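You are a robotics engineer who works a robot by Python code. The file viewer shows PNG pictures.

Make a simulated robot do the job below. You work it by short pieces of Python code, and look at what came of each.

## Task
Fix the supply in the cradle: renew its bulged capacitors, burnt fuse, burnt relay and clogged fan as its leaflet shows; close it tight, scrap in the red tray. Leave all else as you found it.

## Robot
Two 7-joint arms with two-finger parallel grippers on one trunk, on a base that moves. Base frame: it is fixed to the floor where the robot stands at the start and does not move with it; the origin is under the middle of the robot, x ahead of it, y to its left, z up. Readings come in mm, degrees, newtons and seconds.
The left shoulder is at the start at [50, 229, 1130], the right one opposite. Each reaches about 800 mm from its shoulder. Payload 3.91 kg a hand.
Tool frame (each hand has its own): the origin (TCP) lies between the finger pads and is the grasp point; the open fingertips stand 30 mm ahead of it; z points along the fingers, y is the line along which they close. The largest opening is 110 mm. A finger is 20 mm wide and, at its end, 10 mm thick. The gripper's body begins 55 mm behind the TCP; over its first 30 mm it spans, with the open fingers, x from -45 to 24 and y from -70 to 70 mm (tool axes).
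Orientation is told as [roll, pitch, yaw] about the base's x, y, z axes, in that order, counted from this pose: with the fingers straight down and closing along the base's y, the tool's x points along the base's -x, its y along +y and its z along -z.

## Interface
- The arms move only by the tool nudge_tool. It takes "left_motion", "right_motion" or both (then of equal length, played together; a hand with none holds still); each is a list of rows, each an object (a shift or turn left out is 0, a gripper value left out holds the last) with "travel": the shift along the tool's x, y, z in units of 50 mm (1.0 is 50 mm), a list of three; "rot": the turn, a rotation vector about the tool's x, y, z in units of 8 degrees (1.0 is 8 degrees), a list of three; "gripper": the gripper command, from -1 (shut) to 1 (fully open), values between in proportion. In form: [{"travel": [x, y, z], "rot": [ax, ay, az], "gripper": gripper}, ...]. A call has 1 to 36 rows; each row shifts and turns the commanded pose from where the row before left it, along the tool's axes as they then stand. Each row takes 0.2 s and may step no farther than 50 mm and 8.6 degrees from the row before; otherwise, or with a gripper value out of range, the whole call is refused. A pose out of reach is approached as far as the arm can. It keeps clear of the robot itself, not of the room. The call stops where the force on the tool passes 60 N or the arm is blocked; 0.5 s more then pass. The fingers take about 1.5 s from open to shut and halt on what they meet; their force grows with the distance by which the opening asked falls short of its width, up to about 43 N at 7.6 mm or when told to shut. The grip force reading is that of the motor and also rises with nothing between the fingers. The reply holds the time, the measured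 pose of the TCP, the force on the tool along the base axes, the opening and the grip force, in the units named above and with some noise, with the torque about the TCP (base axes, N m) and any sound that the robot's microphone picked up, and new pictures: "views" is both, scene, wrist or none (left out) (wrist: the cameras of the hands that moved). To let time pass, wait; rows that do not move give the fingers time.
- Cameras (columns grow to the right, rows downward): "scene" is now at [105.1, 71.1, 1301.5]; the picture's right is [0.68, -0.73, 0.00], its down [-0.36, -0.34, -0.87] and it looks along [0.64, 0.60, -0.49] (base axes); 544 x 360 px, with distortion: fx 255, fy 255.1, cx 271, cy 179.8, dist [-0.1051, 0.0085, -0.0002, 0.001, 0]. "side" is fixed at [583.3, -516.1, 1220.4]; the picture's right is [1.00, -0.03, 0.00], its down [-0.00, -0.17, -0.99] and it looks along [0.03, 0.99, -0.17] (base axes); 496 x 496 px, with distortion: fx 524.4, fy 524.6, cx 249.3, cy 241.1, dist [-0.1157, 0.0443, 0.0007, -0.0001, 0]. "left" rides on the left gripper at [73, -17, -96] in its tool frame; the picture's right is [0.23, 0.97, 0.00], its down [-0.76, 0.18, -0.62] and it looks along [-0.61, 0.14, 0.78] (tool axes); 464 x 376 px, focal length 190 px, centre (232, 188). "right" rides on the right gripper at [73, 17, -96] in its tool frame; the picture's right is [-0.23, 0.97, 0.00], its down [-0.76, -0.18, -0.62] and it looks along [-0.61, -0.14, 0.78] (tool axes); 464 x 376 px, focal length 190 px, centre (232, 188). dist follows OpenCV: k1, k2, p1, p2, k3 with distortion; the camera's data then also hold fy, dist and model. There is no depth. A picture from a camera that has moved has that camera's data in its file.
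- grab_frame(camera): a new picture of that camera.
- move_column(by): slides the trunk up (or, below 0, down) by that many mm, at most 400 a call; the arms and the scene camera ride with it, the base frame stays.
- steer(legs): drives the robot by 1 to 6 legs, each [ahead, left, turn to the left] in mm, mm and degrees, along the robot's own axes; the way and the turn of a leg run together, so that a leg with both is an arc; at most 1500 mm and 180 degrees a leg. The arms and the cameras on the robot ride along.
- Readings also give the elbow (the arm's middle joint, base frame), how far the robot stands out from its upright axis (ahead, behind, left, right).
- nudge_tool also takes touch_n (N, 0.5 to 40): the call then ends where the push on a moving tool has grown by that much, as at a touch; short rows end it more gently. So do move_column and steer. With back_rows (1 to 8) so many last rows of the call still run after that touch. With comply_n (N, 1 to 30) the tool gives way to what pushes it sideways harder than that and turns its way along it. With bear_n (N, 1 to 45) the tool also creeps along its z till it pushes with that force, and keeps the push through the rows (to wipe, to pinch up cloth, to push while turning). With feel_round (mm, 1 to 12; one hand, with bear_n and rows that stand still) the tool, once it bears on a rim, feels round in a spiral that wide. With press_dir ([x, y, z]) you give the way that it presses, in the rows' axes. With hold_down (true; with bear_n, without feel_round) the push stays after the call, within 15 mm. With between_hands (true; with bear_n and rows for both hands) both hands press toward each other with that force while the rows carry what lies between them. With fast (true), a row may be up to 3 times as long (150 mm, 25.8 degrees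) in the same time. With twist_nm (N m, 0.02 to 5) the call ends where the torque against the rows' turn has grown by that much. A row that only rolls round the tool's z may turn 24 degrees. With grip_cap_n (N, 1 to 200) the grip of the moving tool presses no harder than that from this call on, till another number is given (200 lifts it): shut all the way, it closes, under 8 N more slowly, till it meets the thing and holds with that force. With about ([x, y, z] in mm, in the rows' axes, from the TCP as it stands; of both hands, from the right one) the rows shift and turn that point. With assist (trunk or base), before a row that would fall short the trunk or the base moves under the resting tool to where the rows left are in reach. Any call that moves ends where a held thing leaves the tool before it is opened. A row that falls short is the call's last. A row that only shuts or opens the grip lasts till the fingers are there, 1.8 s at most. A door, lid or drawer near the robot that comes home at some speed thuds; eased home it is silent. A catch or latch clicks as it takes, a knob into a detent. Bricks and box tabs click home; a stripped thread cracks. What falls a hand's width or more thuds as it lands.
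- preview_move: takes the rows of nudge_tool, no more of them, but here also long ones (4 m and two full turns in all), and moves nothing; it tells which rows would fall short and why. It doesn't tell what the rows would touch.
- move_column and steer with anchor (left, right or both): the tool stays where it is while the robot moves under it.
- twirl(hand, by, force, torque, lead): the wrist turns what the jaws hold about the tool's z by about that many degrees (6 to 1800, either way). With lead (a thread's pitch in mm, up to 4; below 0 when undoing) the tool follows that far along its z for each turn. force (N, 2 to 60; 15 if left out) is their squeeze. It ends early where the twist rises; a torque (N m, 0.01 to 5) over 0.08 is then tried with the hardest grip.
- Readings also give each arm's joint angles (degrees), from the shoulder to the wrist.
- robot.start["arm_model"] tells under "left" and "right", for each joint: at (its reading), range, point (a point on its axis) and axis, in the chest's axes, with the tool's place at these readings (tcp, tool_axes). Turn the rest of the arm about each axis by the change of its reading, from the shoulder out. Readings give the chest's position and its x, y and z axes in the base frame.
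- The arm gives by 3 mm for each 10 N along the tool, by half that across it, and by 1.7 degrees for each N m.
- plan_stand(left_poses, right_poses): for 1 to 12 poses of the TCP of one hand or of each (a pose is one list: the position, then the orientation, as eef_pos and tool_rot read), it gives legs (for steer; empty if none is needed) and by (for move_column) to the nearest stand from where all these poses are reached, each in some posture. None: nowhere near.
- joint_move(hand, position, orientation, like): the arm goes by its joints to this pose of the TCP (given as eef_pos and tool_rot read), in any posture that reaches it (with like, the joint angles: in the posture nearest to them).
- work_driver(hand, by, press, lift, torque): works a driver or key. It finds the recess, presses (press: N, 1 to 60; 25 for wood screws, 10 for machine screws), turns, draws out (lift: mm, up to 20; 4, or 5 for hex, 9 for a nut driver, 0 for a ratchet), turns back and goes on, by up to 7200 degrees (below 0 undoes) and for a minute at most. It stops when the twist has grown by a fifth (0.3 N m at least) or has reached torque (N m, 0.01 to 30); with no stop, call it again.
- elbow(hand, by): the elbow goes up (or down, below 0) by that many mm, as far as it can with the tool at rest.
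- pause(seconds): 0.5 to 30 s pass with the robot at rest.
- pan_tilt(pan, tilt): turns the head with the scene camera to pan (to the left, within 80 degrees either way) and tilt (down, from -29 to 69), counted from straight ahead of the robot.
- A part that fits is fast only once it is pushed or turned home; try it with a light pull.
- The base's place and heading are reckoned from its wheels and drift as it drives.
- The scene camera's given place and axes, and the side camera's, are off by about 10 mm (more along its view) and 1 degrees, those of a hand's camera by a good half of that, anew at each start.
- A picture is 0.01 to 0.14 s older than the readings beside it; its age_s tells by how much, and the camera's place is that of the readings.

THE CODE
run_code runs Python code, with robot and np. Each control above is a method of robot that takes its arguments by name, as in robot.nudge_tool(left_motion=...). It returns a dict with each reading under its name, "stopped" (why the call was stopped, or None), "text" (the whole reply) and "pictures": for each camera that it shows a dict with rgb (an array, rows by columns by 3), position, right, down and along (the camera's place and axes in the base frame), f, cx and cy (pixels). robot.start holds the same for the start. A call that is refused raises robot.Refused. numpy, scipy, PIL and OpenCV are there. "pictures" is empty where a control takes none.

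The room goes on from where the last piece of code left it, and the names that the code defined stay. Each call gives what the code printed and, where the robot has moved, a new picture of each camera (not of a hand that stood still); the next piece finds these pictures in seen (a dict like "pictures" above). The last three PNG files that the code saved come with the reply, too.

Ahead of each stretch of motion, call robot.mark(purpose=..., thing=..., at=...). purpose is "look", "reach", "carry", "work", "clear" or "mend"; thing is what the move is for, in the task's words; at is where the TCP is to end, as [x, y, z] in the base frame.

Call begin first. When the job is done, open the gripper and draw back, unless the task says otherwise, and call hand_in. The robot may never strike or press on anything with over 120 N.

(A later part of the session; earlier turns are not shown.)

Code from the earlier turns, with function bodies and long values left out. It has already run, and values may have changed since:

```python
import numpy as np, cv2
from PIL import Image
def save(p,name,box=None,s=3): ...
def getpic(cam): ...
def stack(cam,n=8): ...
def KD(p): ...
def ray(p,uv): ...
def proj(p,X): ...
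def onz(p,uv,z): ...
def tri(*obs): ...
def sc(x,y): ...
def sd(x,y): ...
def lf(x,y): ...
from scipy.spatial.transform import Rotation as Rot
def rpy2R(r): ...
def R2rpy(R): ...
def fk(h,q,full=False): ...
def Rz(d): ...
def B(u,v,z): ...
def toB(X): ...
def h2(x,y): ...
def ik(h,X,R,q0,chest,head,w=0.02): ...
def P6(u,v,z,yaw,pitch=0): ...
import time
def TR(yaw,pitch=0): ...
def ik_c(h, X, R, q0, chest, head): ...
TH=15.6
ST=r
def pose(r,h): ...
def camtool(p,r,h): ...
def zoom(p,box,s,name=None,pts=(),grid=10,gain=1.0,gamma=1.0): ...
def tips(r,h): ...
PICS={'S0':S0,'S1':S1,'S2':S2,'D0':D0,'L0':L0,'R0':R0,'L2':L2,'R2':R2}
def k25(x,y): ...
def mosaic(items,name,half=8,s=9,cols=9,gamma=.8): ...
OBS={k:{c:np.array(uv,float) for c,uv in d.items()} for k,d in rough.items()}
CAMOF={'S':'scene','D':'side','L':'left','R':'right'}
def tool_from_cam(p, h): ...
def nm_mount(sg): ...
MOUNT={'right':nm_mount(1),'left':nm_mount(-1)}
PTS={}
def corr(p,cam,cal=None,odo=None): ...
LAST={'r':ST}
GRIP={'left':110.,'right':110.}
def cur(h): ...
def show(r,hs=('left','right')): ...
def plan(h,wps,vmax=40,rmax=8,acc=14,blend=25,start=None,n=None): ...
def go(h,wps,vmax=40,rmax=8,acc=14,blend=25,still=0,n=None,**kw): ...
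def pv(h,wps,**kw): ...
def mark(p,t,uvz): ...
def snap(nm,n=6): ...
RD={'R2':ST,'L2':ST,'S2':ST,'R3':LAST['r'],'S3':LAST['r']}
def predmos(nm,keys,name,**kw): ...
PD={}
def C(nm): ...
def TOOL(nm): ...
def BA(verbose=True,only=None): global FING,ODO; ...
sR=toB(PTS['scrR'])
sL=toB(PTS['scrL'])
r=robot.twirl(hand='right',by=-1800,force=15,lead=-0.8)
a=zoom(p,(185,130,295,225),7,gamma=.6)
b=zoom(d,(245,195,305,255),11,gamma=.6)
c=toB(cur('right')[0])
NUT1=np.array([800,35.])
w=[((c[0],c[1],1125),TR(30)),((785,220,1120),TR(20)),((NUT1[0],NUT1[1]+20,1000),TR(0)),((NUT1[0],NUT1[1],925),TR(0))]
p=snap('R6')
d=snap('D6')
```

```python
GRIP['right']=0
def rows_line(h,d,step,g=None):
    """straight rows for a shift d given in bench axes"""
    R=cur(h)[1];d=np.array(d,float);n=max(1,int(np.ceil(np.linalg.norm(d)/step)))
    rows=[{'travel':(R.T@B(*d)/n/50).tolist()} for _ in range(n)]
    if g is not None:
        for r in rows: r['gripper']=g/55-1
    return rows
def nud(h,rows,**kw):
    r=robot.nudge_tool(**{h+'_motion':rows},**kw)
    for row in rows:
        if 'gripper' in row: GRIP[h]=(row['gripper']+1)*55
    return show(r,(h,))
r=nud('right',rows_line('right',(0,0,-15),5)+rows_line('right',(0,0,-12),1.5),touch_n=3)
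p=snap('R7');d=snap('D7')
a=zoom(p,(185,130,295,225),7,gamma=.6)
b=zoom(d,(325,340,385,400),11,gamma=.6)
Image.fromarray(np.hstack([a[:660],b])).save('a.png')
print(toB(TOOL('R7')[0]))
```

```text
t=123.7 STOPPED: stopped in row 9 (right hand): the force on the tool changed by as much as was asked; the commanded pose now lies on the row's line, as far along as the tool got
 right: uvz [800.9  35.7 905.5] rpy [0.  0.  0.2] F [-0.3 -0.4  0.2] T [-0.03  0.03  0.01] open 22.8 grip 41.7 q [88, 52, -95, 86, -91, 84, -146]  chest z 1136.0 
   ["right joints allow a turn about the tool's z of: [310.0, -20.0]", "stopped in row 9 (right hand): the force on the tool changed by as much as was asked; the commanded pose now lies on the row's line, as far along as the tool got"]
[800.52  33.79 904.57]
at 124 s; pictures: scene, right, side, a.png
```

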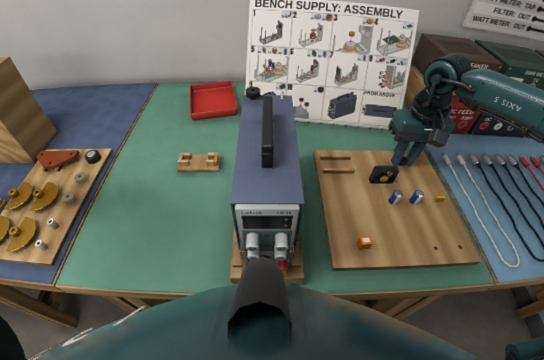

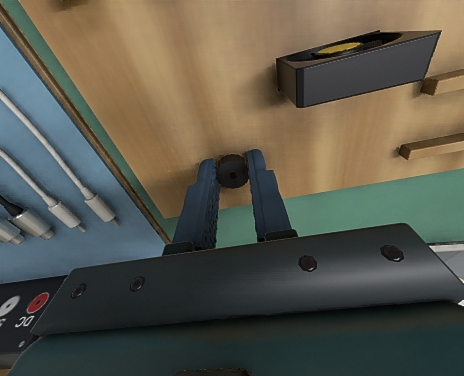

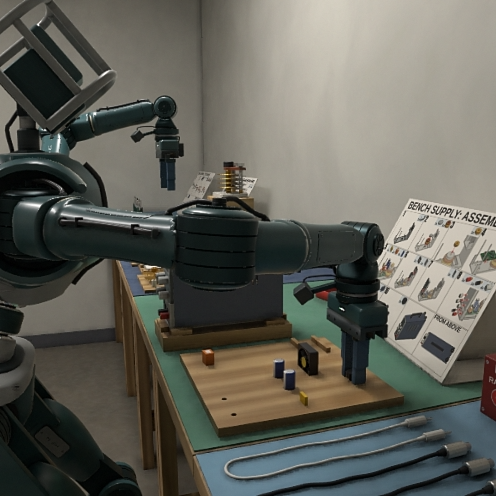

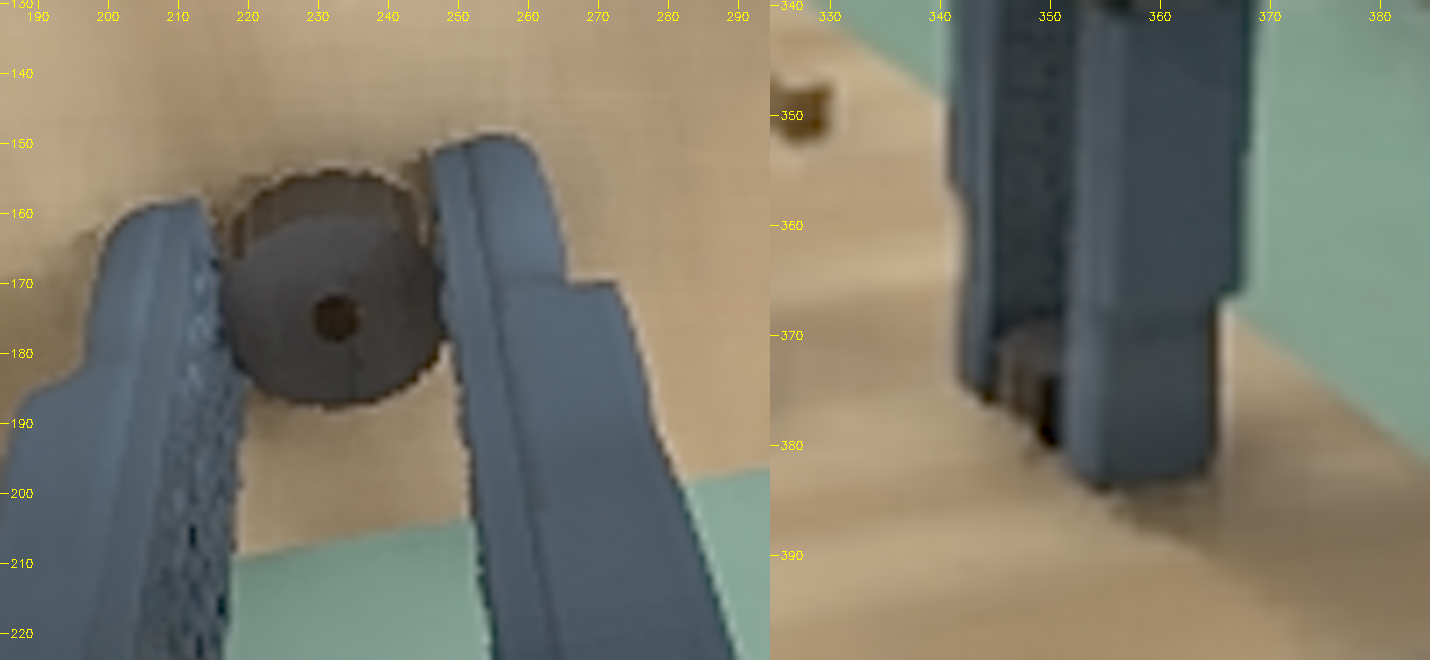

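```python
NUT1=np.r_[(toB(cur('right')[0])+toB(TOOL('R7')[0]))/2];print(NUT1,toB(TOOL('R6')[0]))
mark('clear','right thumb nut',(800,35,950))
robot.nudge_tool(right_motion=[{'gripper':35/55-1}]);GRIP['right']=35
w=[((NUT1[0],NUT1[1],950),TR(0)),((795,120,1080),TR(-45)),((785,250,1135),TR(-100)),((sL[0],sL[1],1135),TR(-145)),((sL[0],sL[1],1115),TR(-150))]
pv('right',w)
mark('reach','left thumb nut',(sL[0],sL[1],1084))
go('right',w,vmax=36,rmax=8.4,acc=12,blend=22)
p=snap('R8');d=snap('D8');s=snap('S8')
print(toB(TOOL('R8')[0]))
zoom(p,(0,0,464,260),3,'a.png',pts=proj(p,[PTS[k] for k in PTS]),grid=20,gamma=.8)
zoom(p,(150,90,330,230),7,'b.png',pts=proj(p,[PTS['scrR'],PTS['scrL']]),gamma=.6);
```

```text
[800.72  34.76 905.03] [797.36  34.34 925.67]
22 rows: every row is in reach
t=129.1
 right: uvz [ 776.6  368.9 1115.2] rpy [   0.    -0.3 -150.3] F [-0.8 -0.4 -0.6] T [ 0.01  0.01 -0.01] open 34.5 grip 0.0 q [114, 3, -94, 64, -67, 99, 32]  chest z 1129.1 
   ["right joints allow a turn about the tool's z of: [160.0, -200.0]"]
[ 774.38  368.47 1115.65]
at 129 s; pictures: scene, right, side, a.png, b.png
```

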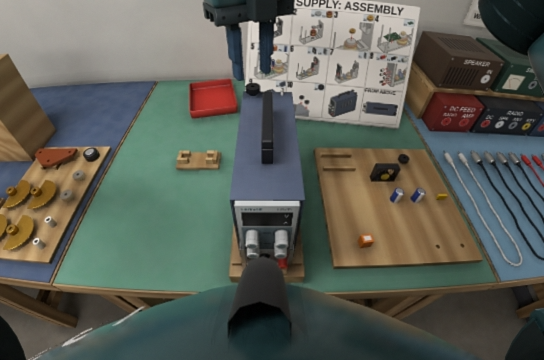

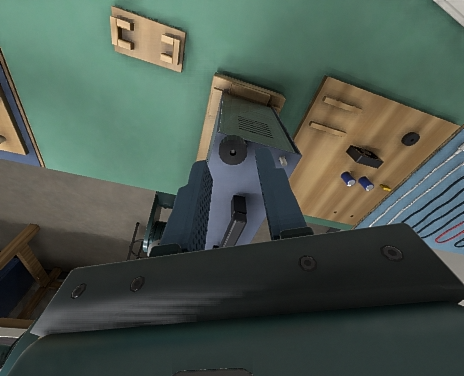

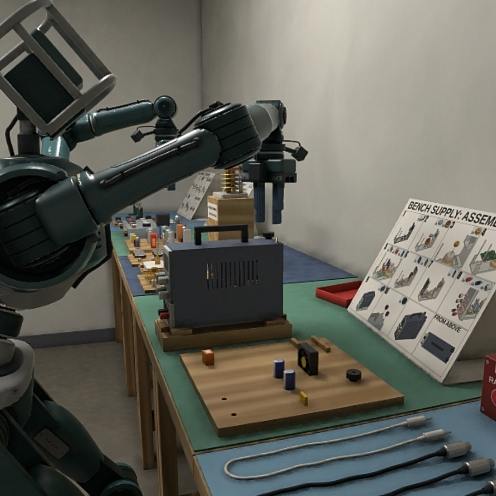

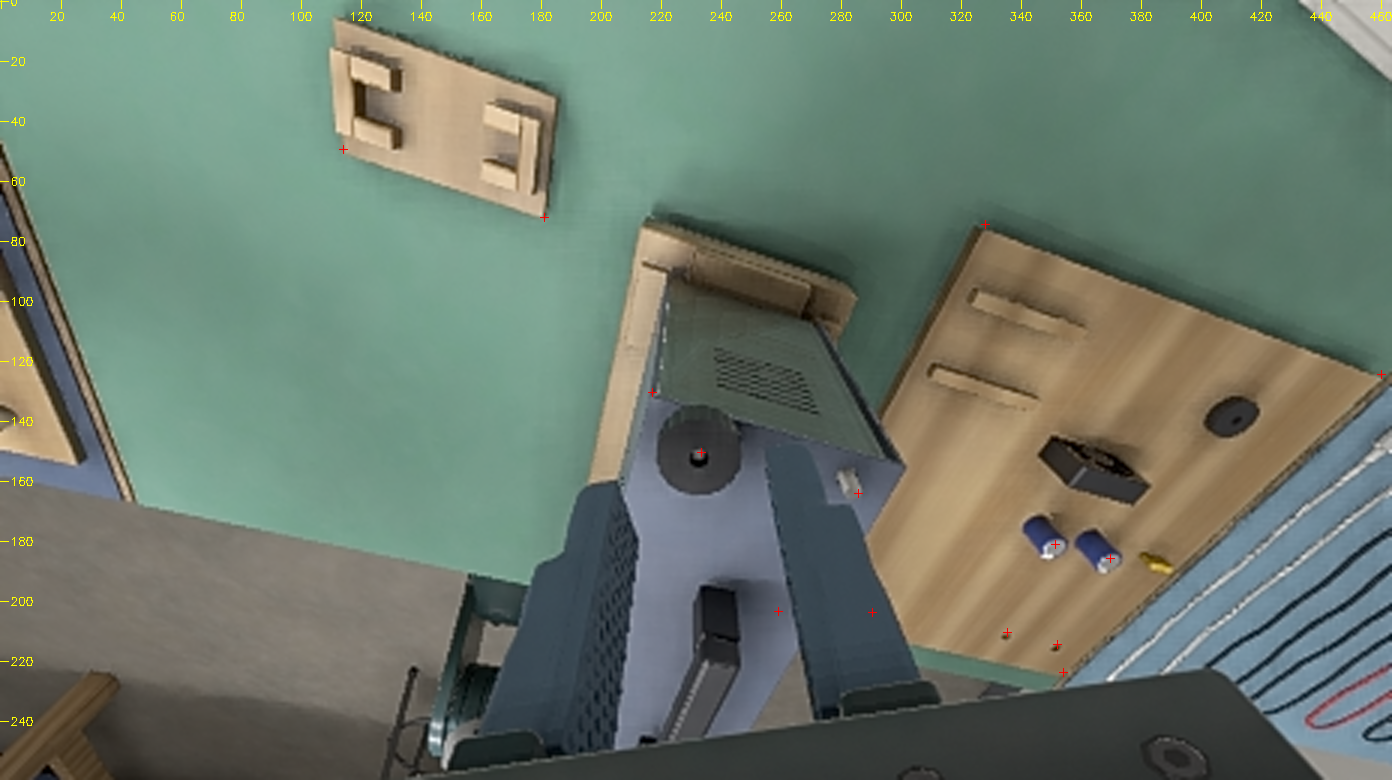

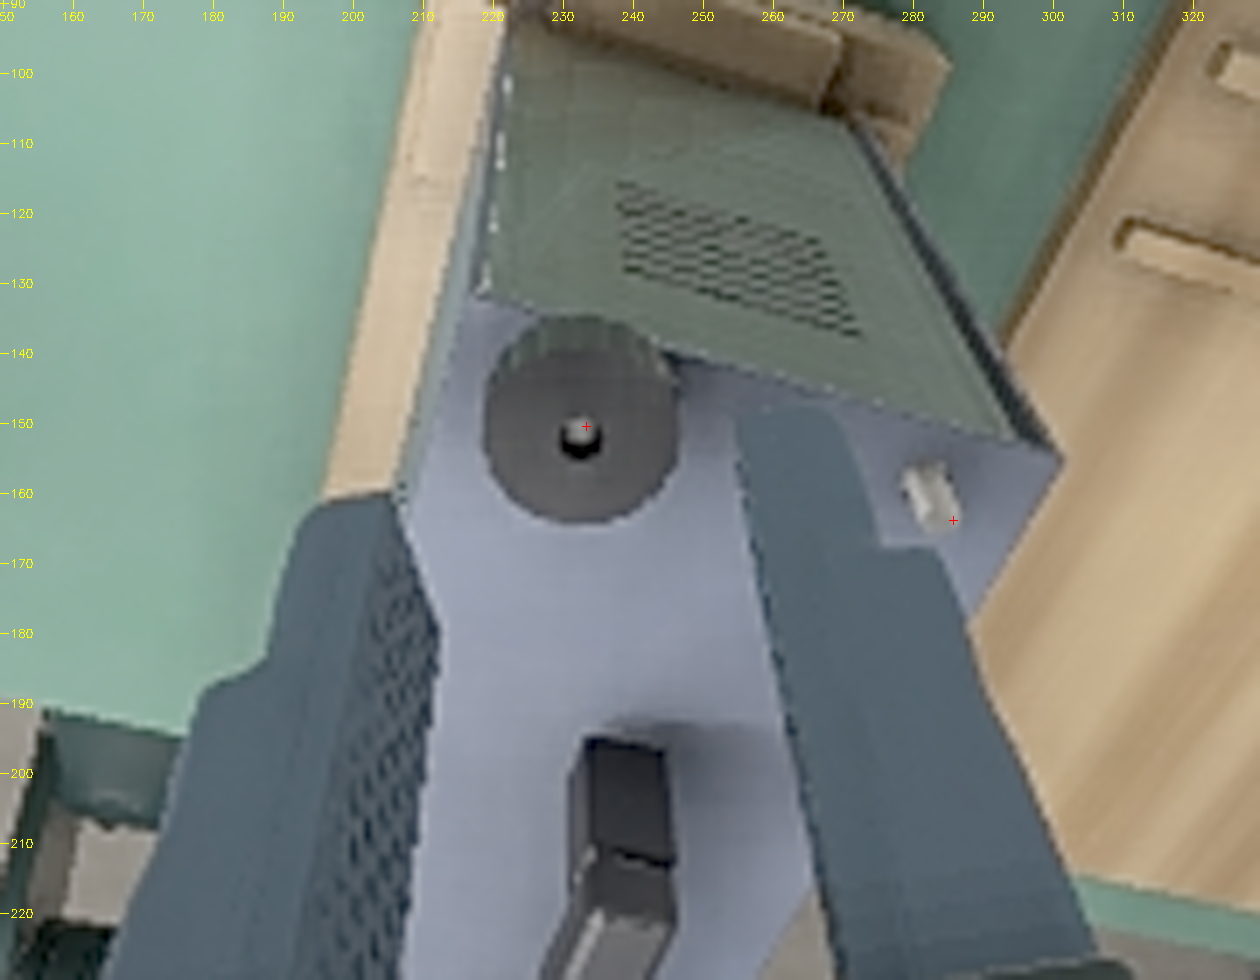

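```python
READ={'R2':(np.array(ST['right_eef_pos']),rpy2R(ST['right_tool_rot'])),'R3':pose(RD['R3'],'right'),
 'R4':(B(775.4,320,1083.3),Rz(TH)@rpy2R([-.2,0,.1])),'R6':(B(799.2,33.6,925.6),Rz(TH)@rpy2R([0,0,.2])),'R7':(B(800.9,35.7,905.5),Rz(TH)@rpy2R([0,0,.2])),'R8':cur('right')}
it=[]
for nm,ks in[('R8',['hole1','hole2','cap1','cap2','scrL','stNL','stNR','bdFR','bdFL','cvRL','bdNR']),('R4',['cap1','cap2','scrR','scrL','stNL','bdFR','bdFL','lfBR']),('R6',['bdFR','lfBR']),('R7',['bdFR']),('S8',['hole1','hole2','relay','scrL'])]:
    it+=predmos(nm,ks,'')
pd={a:c for a,b,c in it}
mosaic(it,'a.png',half=8,s=12,cols=7,gamma=.7)
a=zoom(PICS['R6'],(260,20,464,160),6,gamma=.7);b=zoom(PICS['R7'],(260,20,464,170),6,gamma=.7)
Image.fromarray(a).save('b.png');Image.fromarray(b).save('c.png')
```

```text
at 129 s; pictures: a.png, b.png, c.png
```

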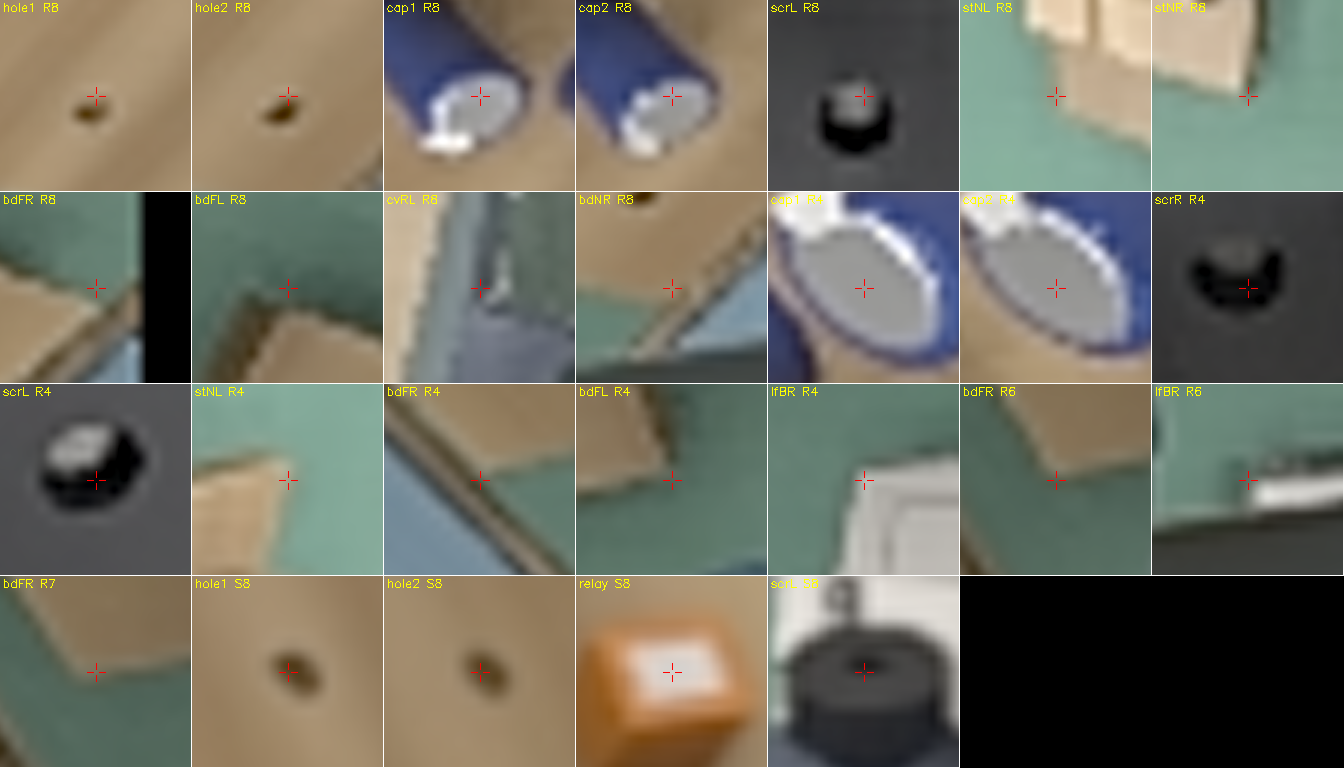

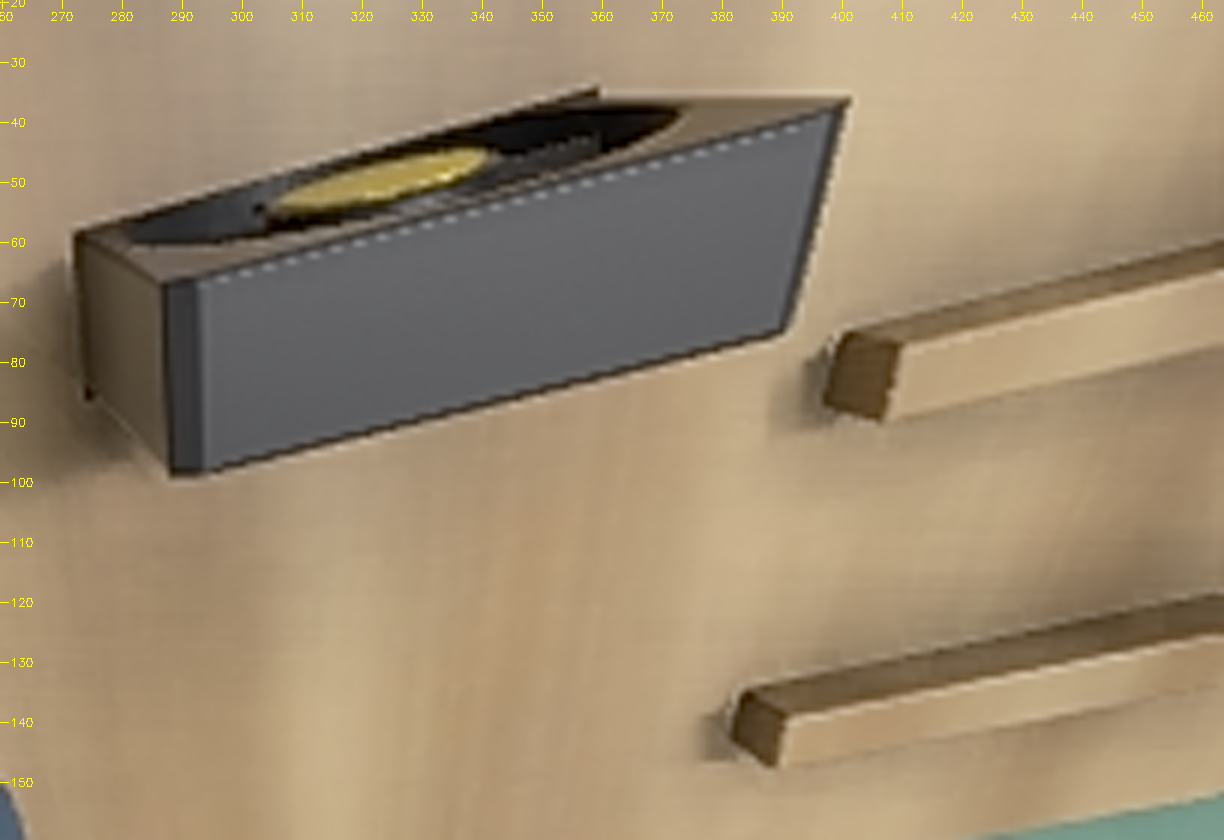

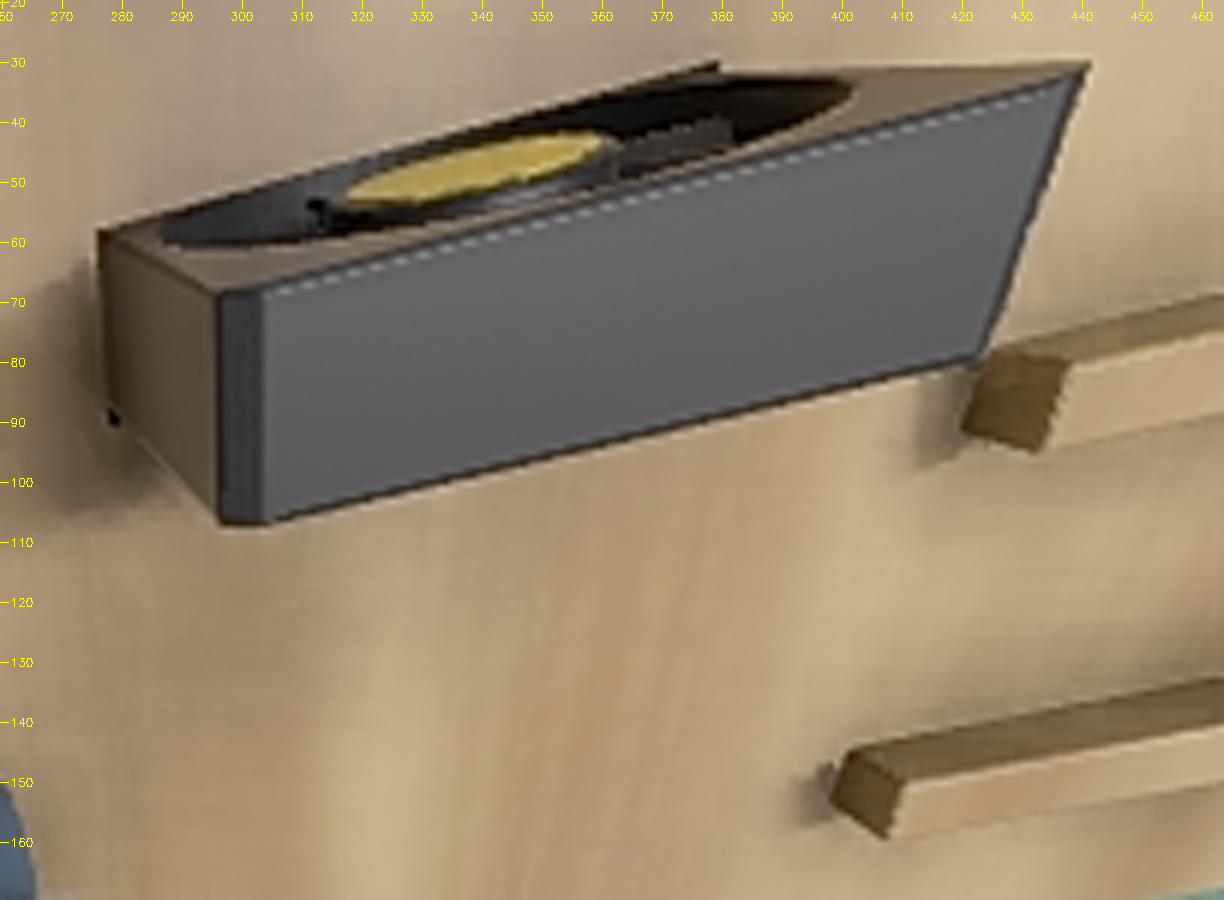

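```python
for k,d in[('hole1 R8',(-.4,1.3)),('hole2 R8',(-.6,1.3)),('cap1 R8',(-.2,1.)),('cap2 R8',(-.4,1.1)),('scrL R8',(-.7,1.7)),('stNL R8',(0,1.2)),('stNR R8',(-.6,-.1)),('bdFR R8',(.6,1.7)),('bdFL R8',(-.4,1.7)),('bdNR R8',(-.3,1.3)),
 ('cap1 R4',(0,-.7)),('cap2 R4',(0,-.8)),('scrR R4',(-.9,-1.2)),('scrL R4',(-.4,-1.2)),('stNL R4',(.4,-1.5)),('bdFR R4',(0,-.4)),('bdFL R4',(-.2,-1.2)),('lfBR R4',(-.3,-1)),('bdFR R6',(-.3,-.3)),('bdFR R7',(-1.2,.6)),
 ('hole1 S8',(.6,.2)),('hole2 S8',(.4,.1)),('relay S8',(.4,-.1)),('scrL S8',(.3,-.3))]:
    a,b=k.split();OBS[a][b]=pd[k]+d
OBS['fanA']={'R6':np.array([286.9,67.1]),'R7':np.array([295.7,68.7])}
OBS['fanB']={'R6':np.array([287.8,98.8]),'R7':np.array([296.2,106.8])}
OBS['fanC']={'R6':np.array([401.6,36.]),'R7':np.array([441.5,30.1])}
OBS['fanD']={'R6':np.array([391,74.8]),'R7':np.array([423,79.3])}
OBS['railA']={'R6':np.array([409.8,77.2]),'R7':np.array([438,79.5])}
OBS['railB']={'R6':np.array([390.7,139.6]),'R7':np.array([410.6,150])}
RAW={}
def fuse_pose(nm,rd):
    h=CAMOF[nm[0]];p=PICS[nm]
    if nm not in RAW: RAW[nm]=tool_from_cam(p,h)
    X,R=RAW[nm];Xm=(X+rd[0])/2;Rm=Rot.from_matrix([R,rd[1]]).mean().as_matrix()
    p['position']=Xm+Rm@MOUNT[h][0];p['right'],p['down'],p['along']=(Rm@MOUNT[h][1]).T
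READ.update({'R0':pose(robot.start,'right'),'L0':pose(robot.start,'left'),'L2':pose(ST,'left')})
for nm in READ: fuse_pose(nm,READ[nm])
PD.clear()
for nm in('R3','R4','R8'):
    pass
t=time.time();BA();print(time.time()-t)
for nm in READ:
    X,R=TOOL(nm);print(nm,toB(X),'read-BA',toB(READ[nm][0]-X),np.degrees(Rot.from_matrix(READ[nm][1]@R.T).as_rotvec()),'cam-BA',toB(RAW[nm][0]-X),np.degrees(Rot.from_matrix(RAW[nm][1]@R.T).as_rotvec()))
zoom(PICS['R3'],(60,85,135,135),9,'a.png',pts=proj(C('R3'),[PTS[k] for k in('fanA','fanB','fanC','fanD')]),gamma=.6)
zoom(PICS['R4'],(45,95,120,145),9,'b.png',pts=proj(C('R4'),[PTS[k] for k in('fanA','fanB','fanC','fanD')]),gamma=.6)
zoom(PICS['R8'],(335,135,405,195),11,'c.png',pts=proj(C('R8'),[PTS[k] for k in('fanA','fanB','fanC','fanD')]),gamma=.6);
```

```text
scene [ 1.86 -1.69 -7.91  0.66  0.71 -0.5 ] +- [0.89 1.24 1.1  0.12 0.11 0.09]
side [-10.84  -2.33  -7.26   0.29   0.41   0.44] +- [2.9  2.78 2.81 0.15 0.17 0.13]
left [-3.36  1.6  11.65 -0.65  0.17  0.19] +- [0.43 0.74 0.89 0.17 0.15 0.1 ]
right [-0.92 -3.73  2.94 -0.33  0.31  0.12] +- [0.24 0.65 0.9  0.09 0.08 0.08]
odo [-4.23 -7.16 -0.13] finger [ 1.03 -0.02 -0.16] [0.17 0.95 0.12]
hole1 [589.4  38.4 872.4] [0.7 0.8 1.3]
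hole2 [589.3 -12.  872.4] [0.8 0.9 1.3]
relay [597.3 175.  894.8] [0.6 0.7 1.3]
cap1 [693.8  88.4 899.4] [0.6 0.7 1.2]
cap2 [694.4  43.5 899.4] [0.7 0.8 1.2]
scrR [ 776.2  319.8 1064.1] [0.5 0.4 1.1]
scrL [ 775.8  368.  1064.1] [0.4 0.4 1.1]
knob [810.6 755.9 888.9] [1.1 1.5 1.8]
wash1 [745.4 754.4 885.3] [1.3 1.4 1.9]
stNL [782.8 546.5 867.1] [0.6 0.8 1.5]
stNR [782.8 450.9 868.4] [0.7 0.7 1.6]
bdNL [558.9 233.5 872.2] [0.6 0.7 1.2]
bdNR [559.9 -42.  872.3] [0.9 1.  1.3]
bdFR [844.5 -41.7 872.6] [0.9 0.7 1.3]
bdFL [843.3 234.  872.2] [0.7 0.6 1.3]
cvFR [ 561.7  302.6 1050.7] [0.8 0.7 1.2]
cvFL [ 561.9  383.2 1050.5] [0.9 0.8 1.3]
cvRL [ 783.2  384.3 1050.5] [1.1 0.7 1.3]
lfBL [989.1 409.3 863.3] [1.6 1.7 1.9]
lfTR [1090.7  -26.7 1123.1] [5.4 1.5 2. ]
lfBR [938.5 -10.  862.1] [1.3 0.9 1.5]
fanA [742.9  75.7 900.6] [ 1.4  3.7 13.2]
fanB [757.   74.3 906.1] [2.2 2.8 8.8]
fanC [741.2 124.5 908.5] [0.5 3.4 4.4]
fanD [757.1 125.2 907.2] [0.7 3.8 4.8]
railA [768.4 154.5 881.6] [0.9 5.6 6.3]
railB [811.6 155.4 880.9] [3.  6.7 6.8]
D0 rms 0.24 {}; D3 rms 0.92 {'tip17': [1.8, 0.7], 'tip18': [-1.1, -0.2]}; L0 rms 0.35 {'knob': [-0.0, 1.1]}; L2 rms 0.33 {}; R0 rms 0.25 {}; R2 rms 0.25 {}; R3 rms 0.32 {'tip11': [-0.0, -1.0]}; R4 rms 0.16 {}; R6 rms 0.19 {}; R7 rms 0.16 {}; R8 rms 0.21 {}; S0 rms 0.27 {}; S1 rms 0.68 {'scrL': [-1.7, 0.8], 'bdNR': [-0.2, -1.3], 'bdFL': [0.1, 1.5], 'cvFR': [0.7, -1.0]}; S2 rms 0.39 {'lfBR': [0.1, 1.2]}; S3 rms 0.12 {}; S8 rms 0.09 {}; 9.368043422698975
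R2 [ 703.48  360.9  1184.56] read-BA [-0.    0.02  0.04] [ 0.07  0.04 -0.06] cam-BA [-0.47 -0.33  0.16] [-0.09 -0.    0.03]
R3 [ 778.97  320.05 1120.13] read-BA [ 0.22 -0.31  0.17] [ 0.03 -0.08 -0.07] cam-BA [ 0.15  0.29 -0.34] [-0.1   0.07  0.17]
R4 [ 775.37  318.99 1083.6 ] read-BA [ 0.03  1.01 -0.3 ] [-0.03  0.03  0.03] cam-BA [-0.84 -0.49 -0.46] [0.04 0.12 0.09]
R6 [798.45  33.96 925.59] read-BA [ 0.75 -0.36  0.01] [ 0.04 -0.06 -0.07] cam-BA [-1.09  0.38  0.08] [-0.05  0.04  0.04]
R7 [800.4   34.86 904.89] read-BA [0.5  0.84 0.61] [ 0.08 -0.06 -0.07] cam-BA [ 0.13 -1.07 -0.33] [-0.09  0.04  0.09]
R8 [ 775.63  368.31 1115.07] read-BA [1.   0.63 0.13] [ 0.03  0.03 -0.16] cam-BA [-1.25  0.16  0.58] [-0.05  0.03 -0.03]
R0 [ 405.69  -96.19 1185.45] read-BA [ 0.07 -0.08  0.15] [ 0.06 -0.06 -0.07] cam-BA [-0.11 -0.34 -0.25] [-0.12  0.06  0.03]
L0 [ 450.81  337.17 1164.71] read-BA [ 0.85  0.2  -0.11] [-0.05  0.06  0.  ] cam-BA [-0.7  -0.53 -0.22] [-0.06 -0.01 -0.03]
L2 [ 630.78  789.37 1164.13] read-BA [0.35 0.4  0.27] [-0.04  0.01  0.1 ] cam-BA [ 0.02 -0.16 -0.2 ] [ 0.13 -0.05 -0.1 ]
at 129 s; pictures: a.png, b.png, c.png
```

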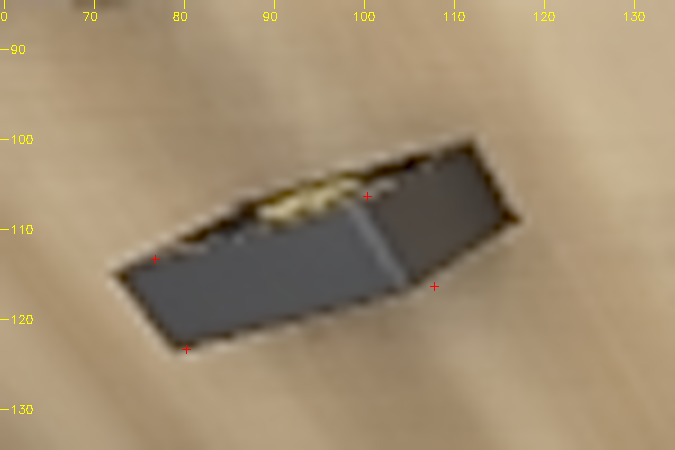

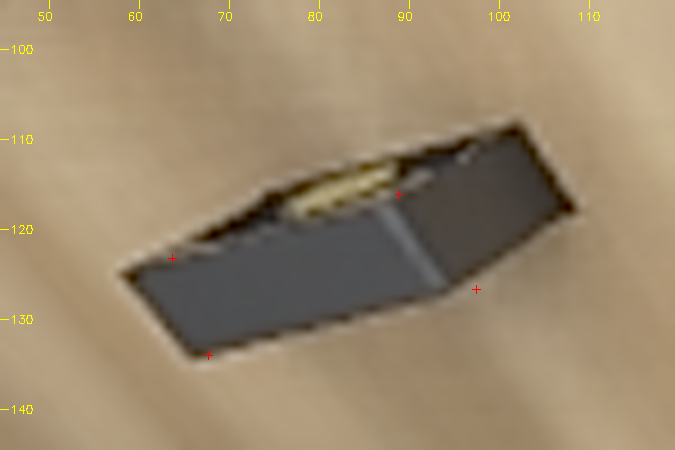

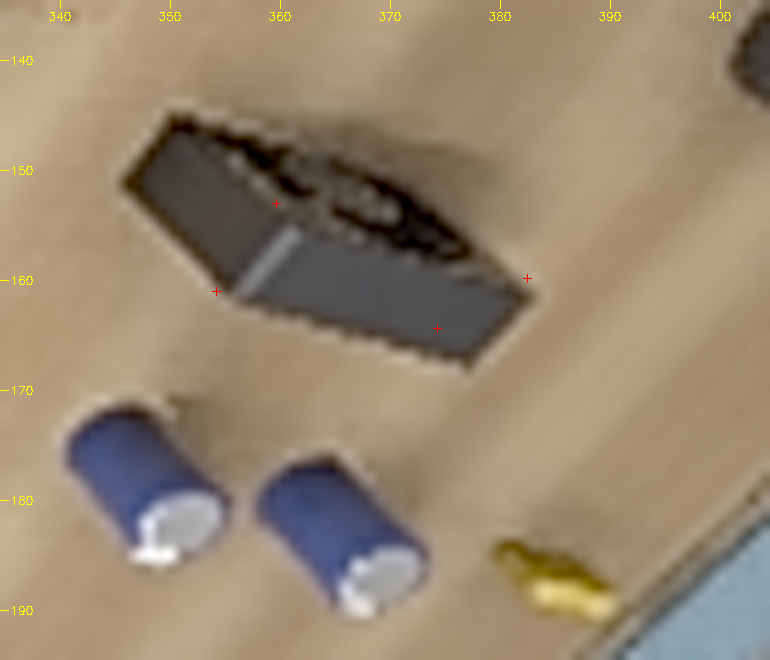

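```python
EST={}
def cur(h):
    e=EST.get(h)
    if e is not None and e[0] is LAST['r']: return e[1]
    return pose(LAST['r'],h)
def snap(nm,n=6):
    cam=CAMOF[nm[0]];PICS[nm]=stack(cam,n);PD.pop(nm,None);RAW.pop(nm,None)
    if cam in('left','right'):
        READ[nm]=pose(LAST['r'],cam);fuse_pose(nm,READ[nm]);EST[cam]=(LAST['r'],TOOL(nm))
        print(nm,'fused',toB(TOOL(nm)[0]).round(1),R2rpy(Rz(-TH)@TOOL(nm)[1]).round(1))
    return C(nm)
EST['right']=(LAST['r'],TOOL('R8'))
sL=toB(PTS['scrL']);sR=toB(PTS['scrR'])
go('right',[((sL[0],sL[1],1084),TR(-150))],vmax=12,acc=6,touch_n=8)
mark('work','left thumb nut',(sL[0],sL[1],1090))
r=robot.twirl(hand='right',by=-1800,force=20,torque=0.8,lead=-0.8)
show(r,('right',));GRIP['right']=r['right_opening']
p=snap('R9');d=snap('D9')
a=zoom(p,(185,130,295,225),7,gamma=.6)
b=zoom(d,(240,195,300,255),11,gamma=.6)
Image.fromarray(np.hstack([a[:660],b])).save('a.png')
```

```text
t=130.8
 right: uvz [ 776.2  366.9 1082.2] rpy [   0.     0.1 -150.2] F [ 0.2 -0.3 -0.2] T [0.04 0.03 0.01] open 34.5 grip 0.1 q [111, 5, -95, 69, -69, 95, 34]  chest z 1129.0 
   ["right joints allow a turn about the tool's z of: [160.0, -200.0]"]
t=203.2
 right: uvz [ 776.3  367.9 1086.4] rpy [ 0.6 -0.2 30. ] F [-0.6  0.3  0.1] T [ 0.01  0.01 -0.01] open 35.7 grip 0.0 q [102, 5, -80, 69, -82, 104, -144]  chest z 1128.7 
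   ['fingers rolled: -1080.0', 'strokes: 7']
R9 fused [ 775.7  368.  1085.5] [ 0.7 -0.2 30. ]
at 203 s; pictures: scene, right, side, a.png
```

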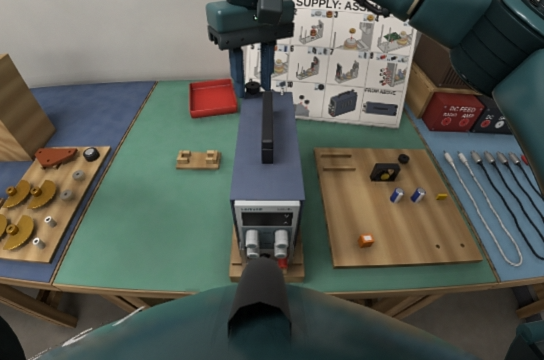

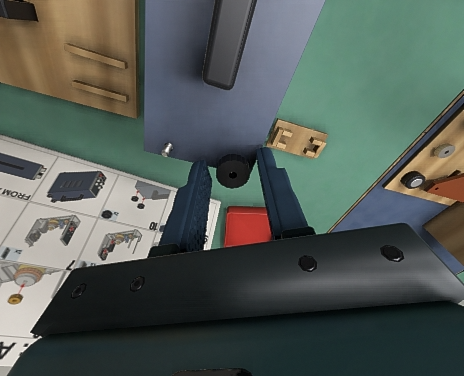

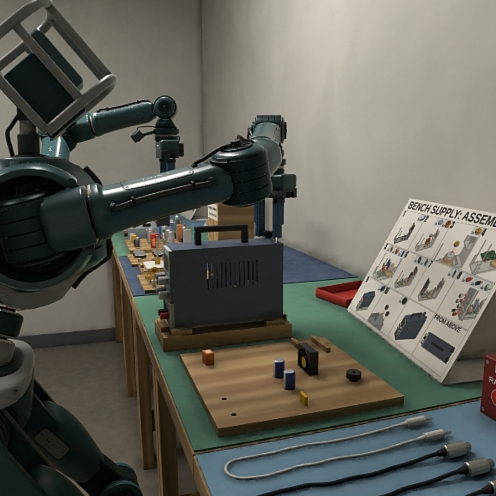

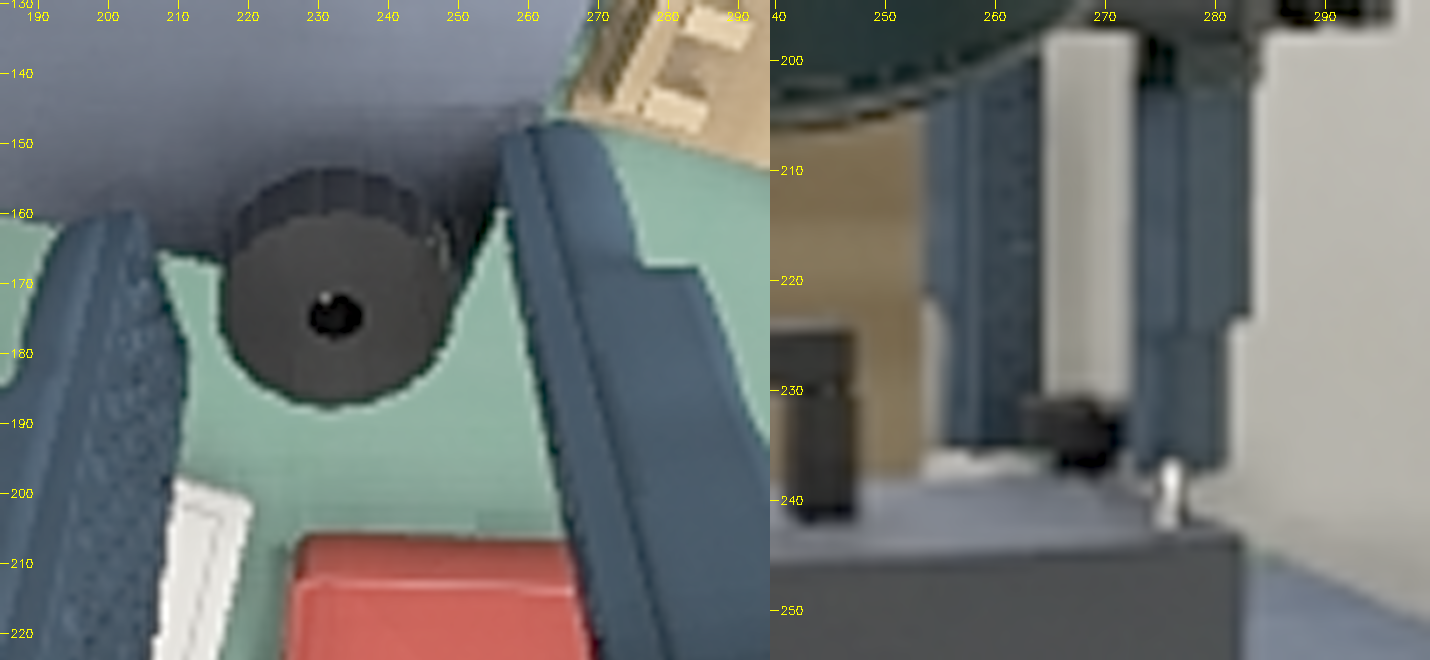

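```python
r=robot.twirl(hand='right',by=-1080,force=15,lead=-0.8)
show(r,('right',));GRIP['right']=0
p=snap('R10');d=snap('D10');s=snap('S10')
a=zoom(p,(185,130,295,225),7,gamma=.6)
b=zoom(d,(240,195,300,255),11,gamma=.6)
Image.fromarray(np.hstack([a[:660],b])).save('a.png')
a=zoom(PICS['R2'],(165,15,245,160),6,gamma=.6);b=zoom(PICS['S8'],(227,80,307,225),6,gamma=.6);c=zoom(PICS['D8'],(180,200,260,345),6,gamma=.6)
Image.fromarray(np.hstack([a,b,c])).save('b.png')
```

```text
t=245.4 STOPPED: it has come off its thread and is still held
 right: uvz [ 776.   367.5 1091.7] rpy [ 0.6  0.1 30.1] F [-0.3  0.2  0. ] T [ 0.01  0.03 -0.02] open 22.7 grip 12.2 q [104, 4, -82, 68, -80, 103, -145]  chest z 1131.7 
   ['fingers rolled: -540.0', 'strokes: 4', 'stopped: it has come off its thread and is still held']
R10 fused [ 776.3  367.6 1092.1] [ 0.5  0.1 30.2]
at 245 s; pictures: scene, right, side, a.png, b.png
```

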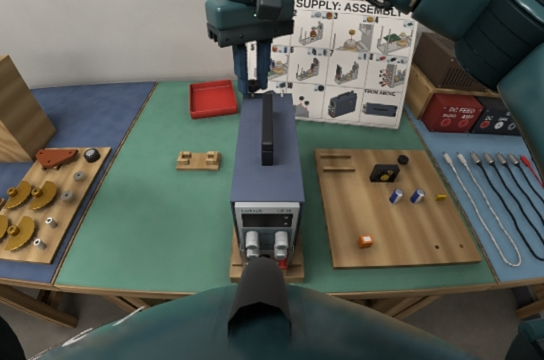

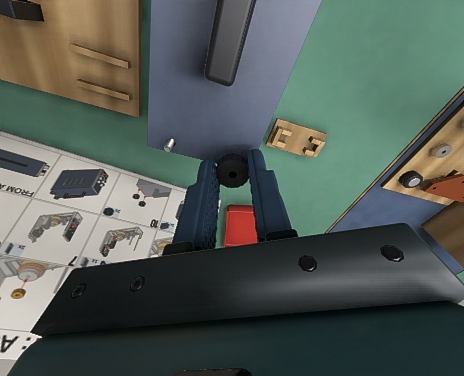

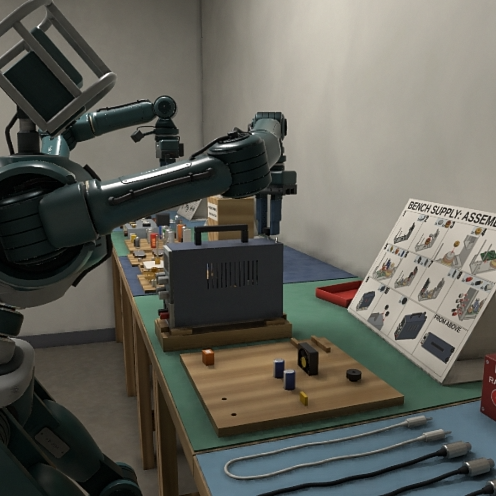

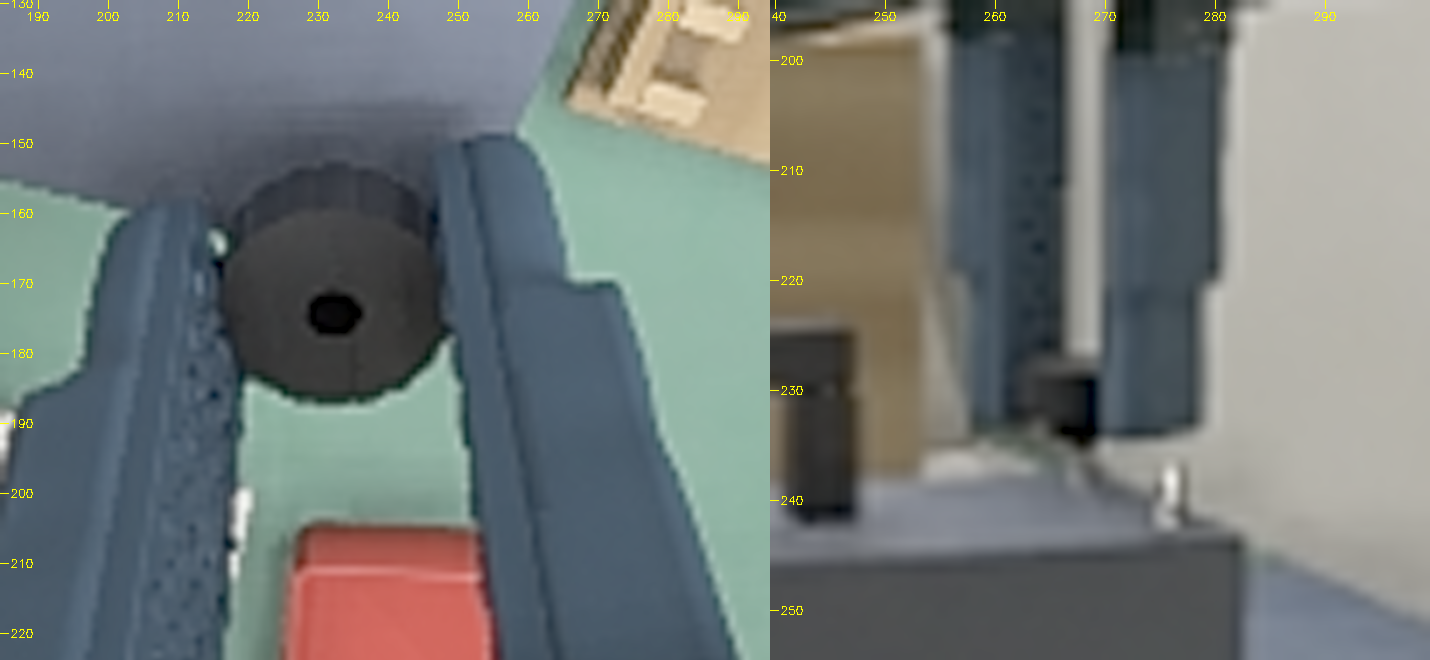

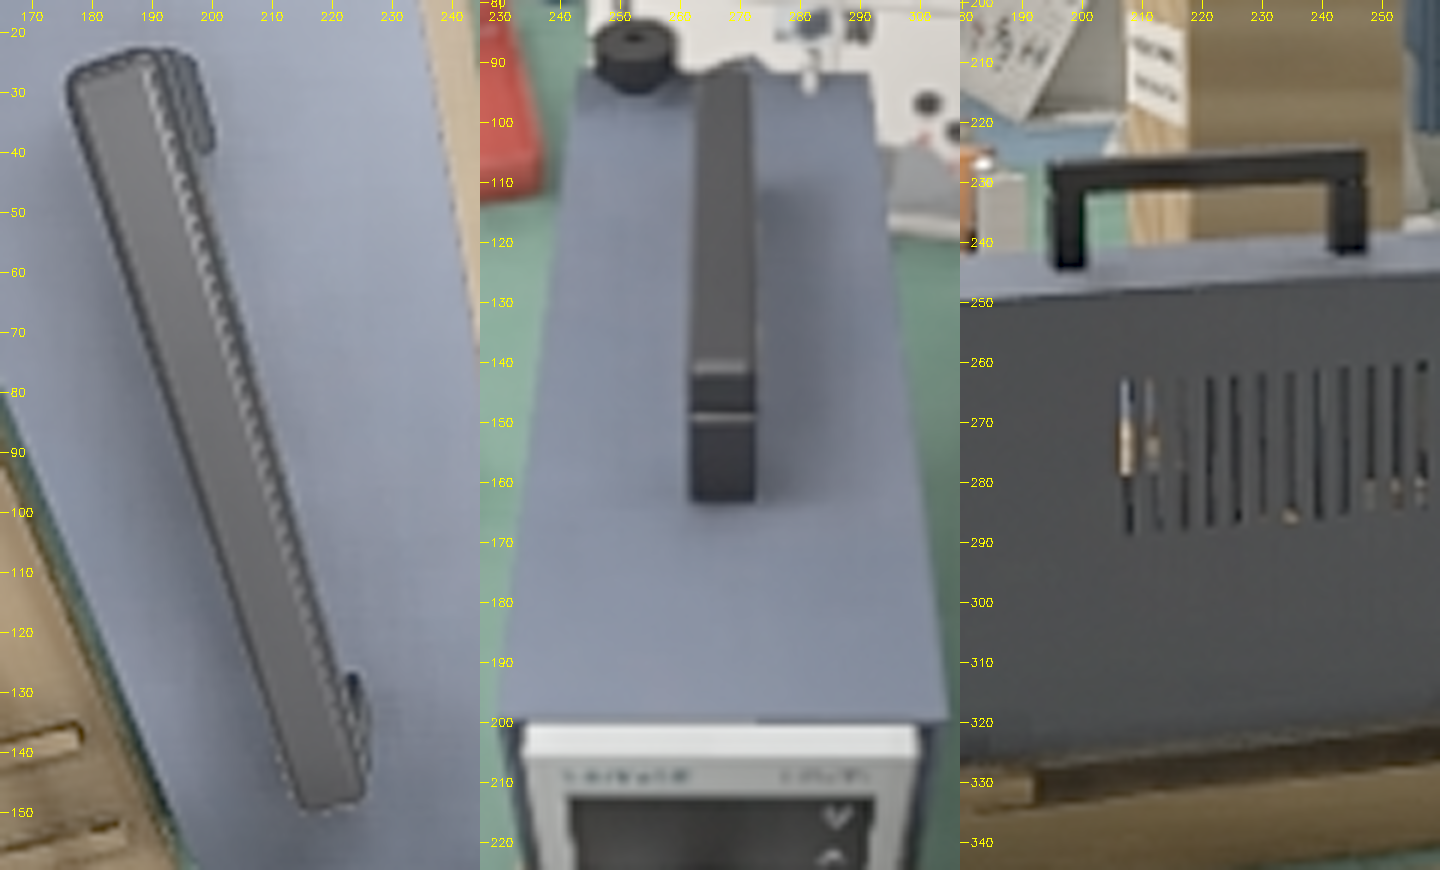

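```python
c=toB(cur('right')[0]);N2=np.array([800,-14.])
w=[((c[0],c[1],1125),TR(30)),((785,220,1120),TR(20)),((N2[0],N2[1]+25,1000),TR(0)),((N2[0],N2[1],918),TR(0))]
pv('right',w)
mark('carry','left thumb nut',(N2[0],N2[1],905))
go('right',w,vmax=40,acc=10,blend=22)
r=nud('right',rows_line('right',(0,0,-7),3.5)+rows_line('right',(0,0,-12),1.5),touch_n=3)
p=snap('R11');d=snap('D11');s=snap('S11')
NUT2=toB(cur('right')[0])
def onv(p,uv,v):
    o,d=ray(p,uv);o=toB(o);d=toB(d);return o+d*(v-o[1])/d[1]
def onu(p,uv,u):
    o,d=ray(p,uv);o=toB(o);d=toB(d);return o+d*(u-o[0])/d[0]
def onzB(p,uv,z): return toB(onz(p,uv,z))
def triB(*o):
    X,e=tri(*[(C(a),b) for a,b in o]);return toB(X).round(1),e
print('handle front',triB(('R2',(183,25.5)),('S8',(267,140.5)),('D8',(195,226.5))))
print('handle rear',triB(('R2',(220,148.5)),('S8',(267.3,91.5)),('D8',(247,225))))
print('bar underside',onv(C('D8'),(220,231),337),'cover bottom',onv(C('D8'),(220,324),302.5))
print('table',onv(C('D0'),sd(354,1030),-42))
a=zoom(p,(185,130,295,225),7,gamma=.6)
b=zoom(d,(335,350,395,410),11,gamma=.6)
Image.fromarray(np.hstack([a[:660],b])).save('a.png')
zoom(d,(145,235,300,360),9,'b.png',gamma=.6);
```

```text
15 rows: every row is in reach
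t=249.0
 right: uvz [798.1 -15.4 917.6] rpy [-0.2  0.   0.3] F [-0.   0.2 -1. ] T [-0.01 -0.01 -0.02] open 22.2 grip 40.4 q [89, 57, -93, 84, -90, 86, -153]  chest z 1136.2 
   ["right joints allow a turn about the tool's z of: [320.0, -10.0]"]
t=251.3 STOPPED: stopped in row 9 (right hand): the force on the tool changed by as much as was asked; the commanded pose now lies on the row's line, as far along as the tool got
 right: uvz [800.2 -15.5 906. ] rpy [-0.2  0.   0.3] F [0.  0.4 0.7] T [-0.03 -0.03  0.01] open 22.2 grip 41.0 q [87, 56, -93, 83, -91, 84, -153]  chest z 1136.2 
   ["right joints allow a turn about the tool's z of: [320.0, -10.0]", "stopped in row 9 (right hand): the force on the tool changed by as much as was asked; the commanded pose now lies on the row's line, as far along as the tool got"]
R11 fused [800.4 -14.7 905.3] [-0.2 -0.   0.3]
handle front (array([ 615.4,  343.6, 1087.7]), [0.4, 0.4, 0.1])
handle rear (array([ 721.5,  343.4, 1085.9]), [0.7, 0.6, 0.4])
bar underside [ 664.    337.   1077.18] cover bottom [652.13 302.5  897.96]
table [559.92 -42.   858.73]
at 251 s; pictures: scene, right, side, a.png, b.png
```

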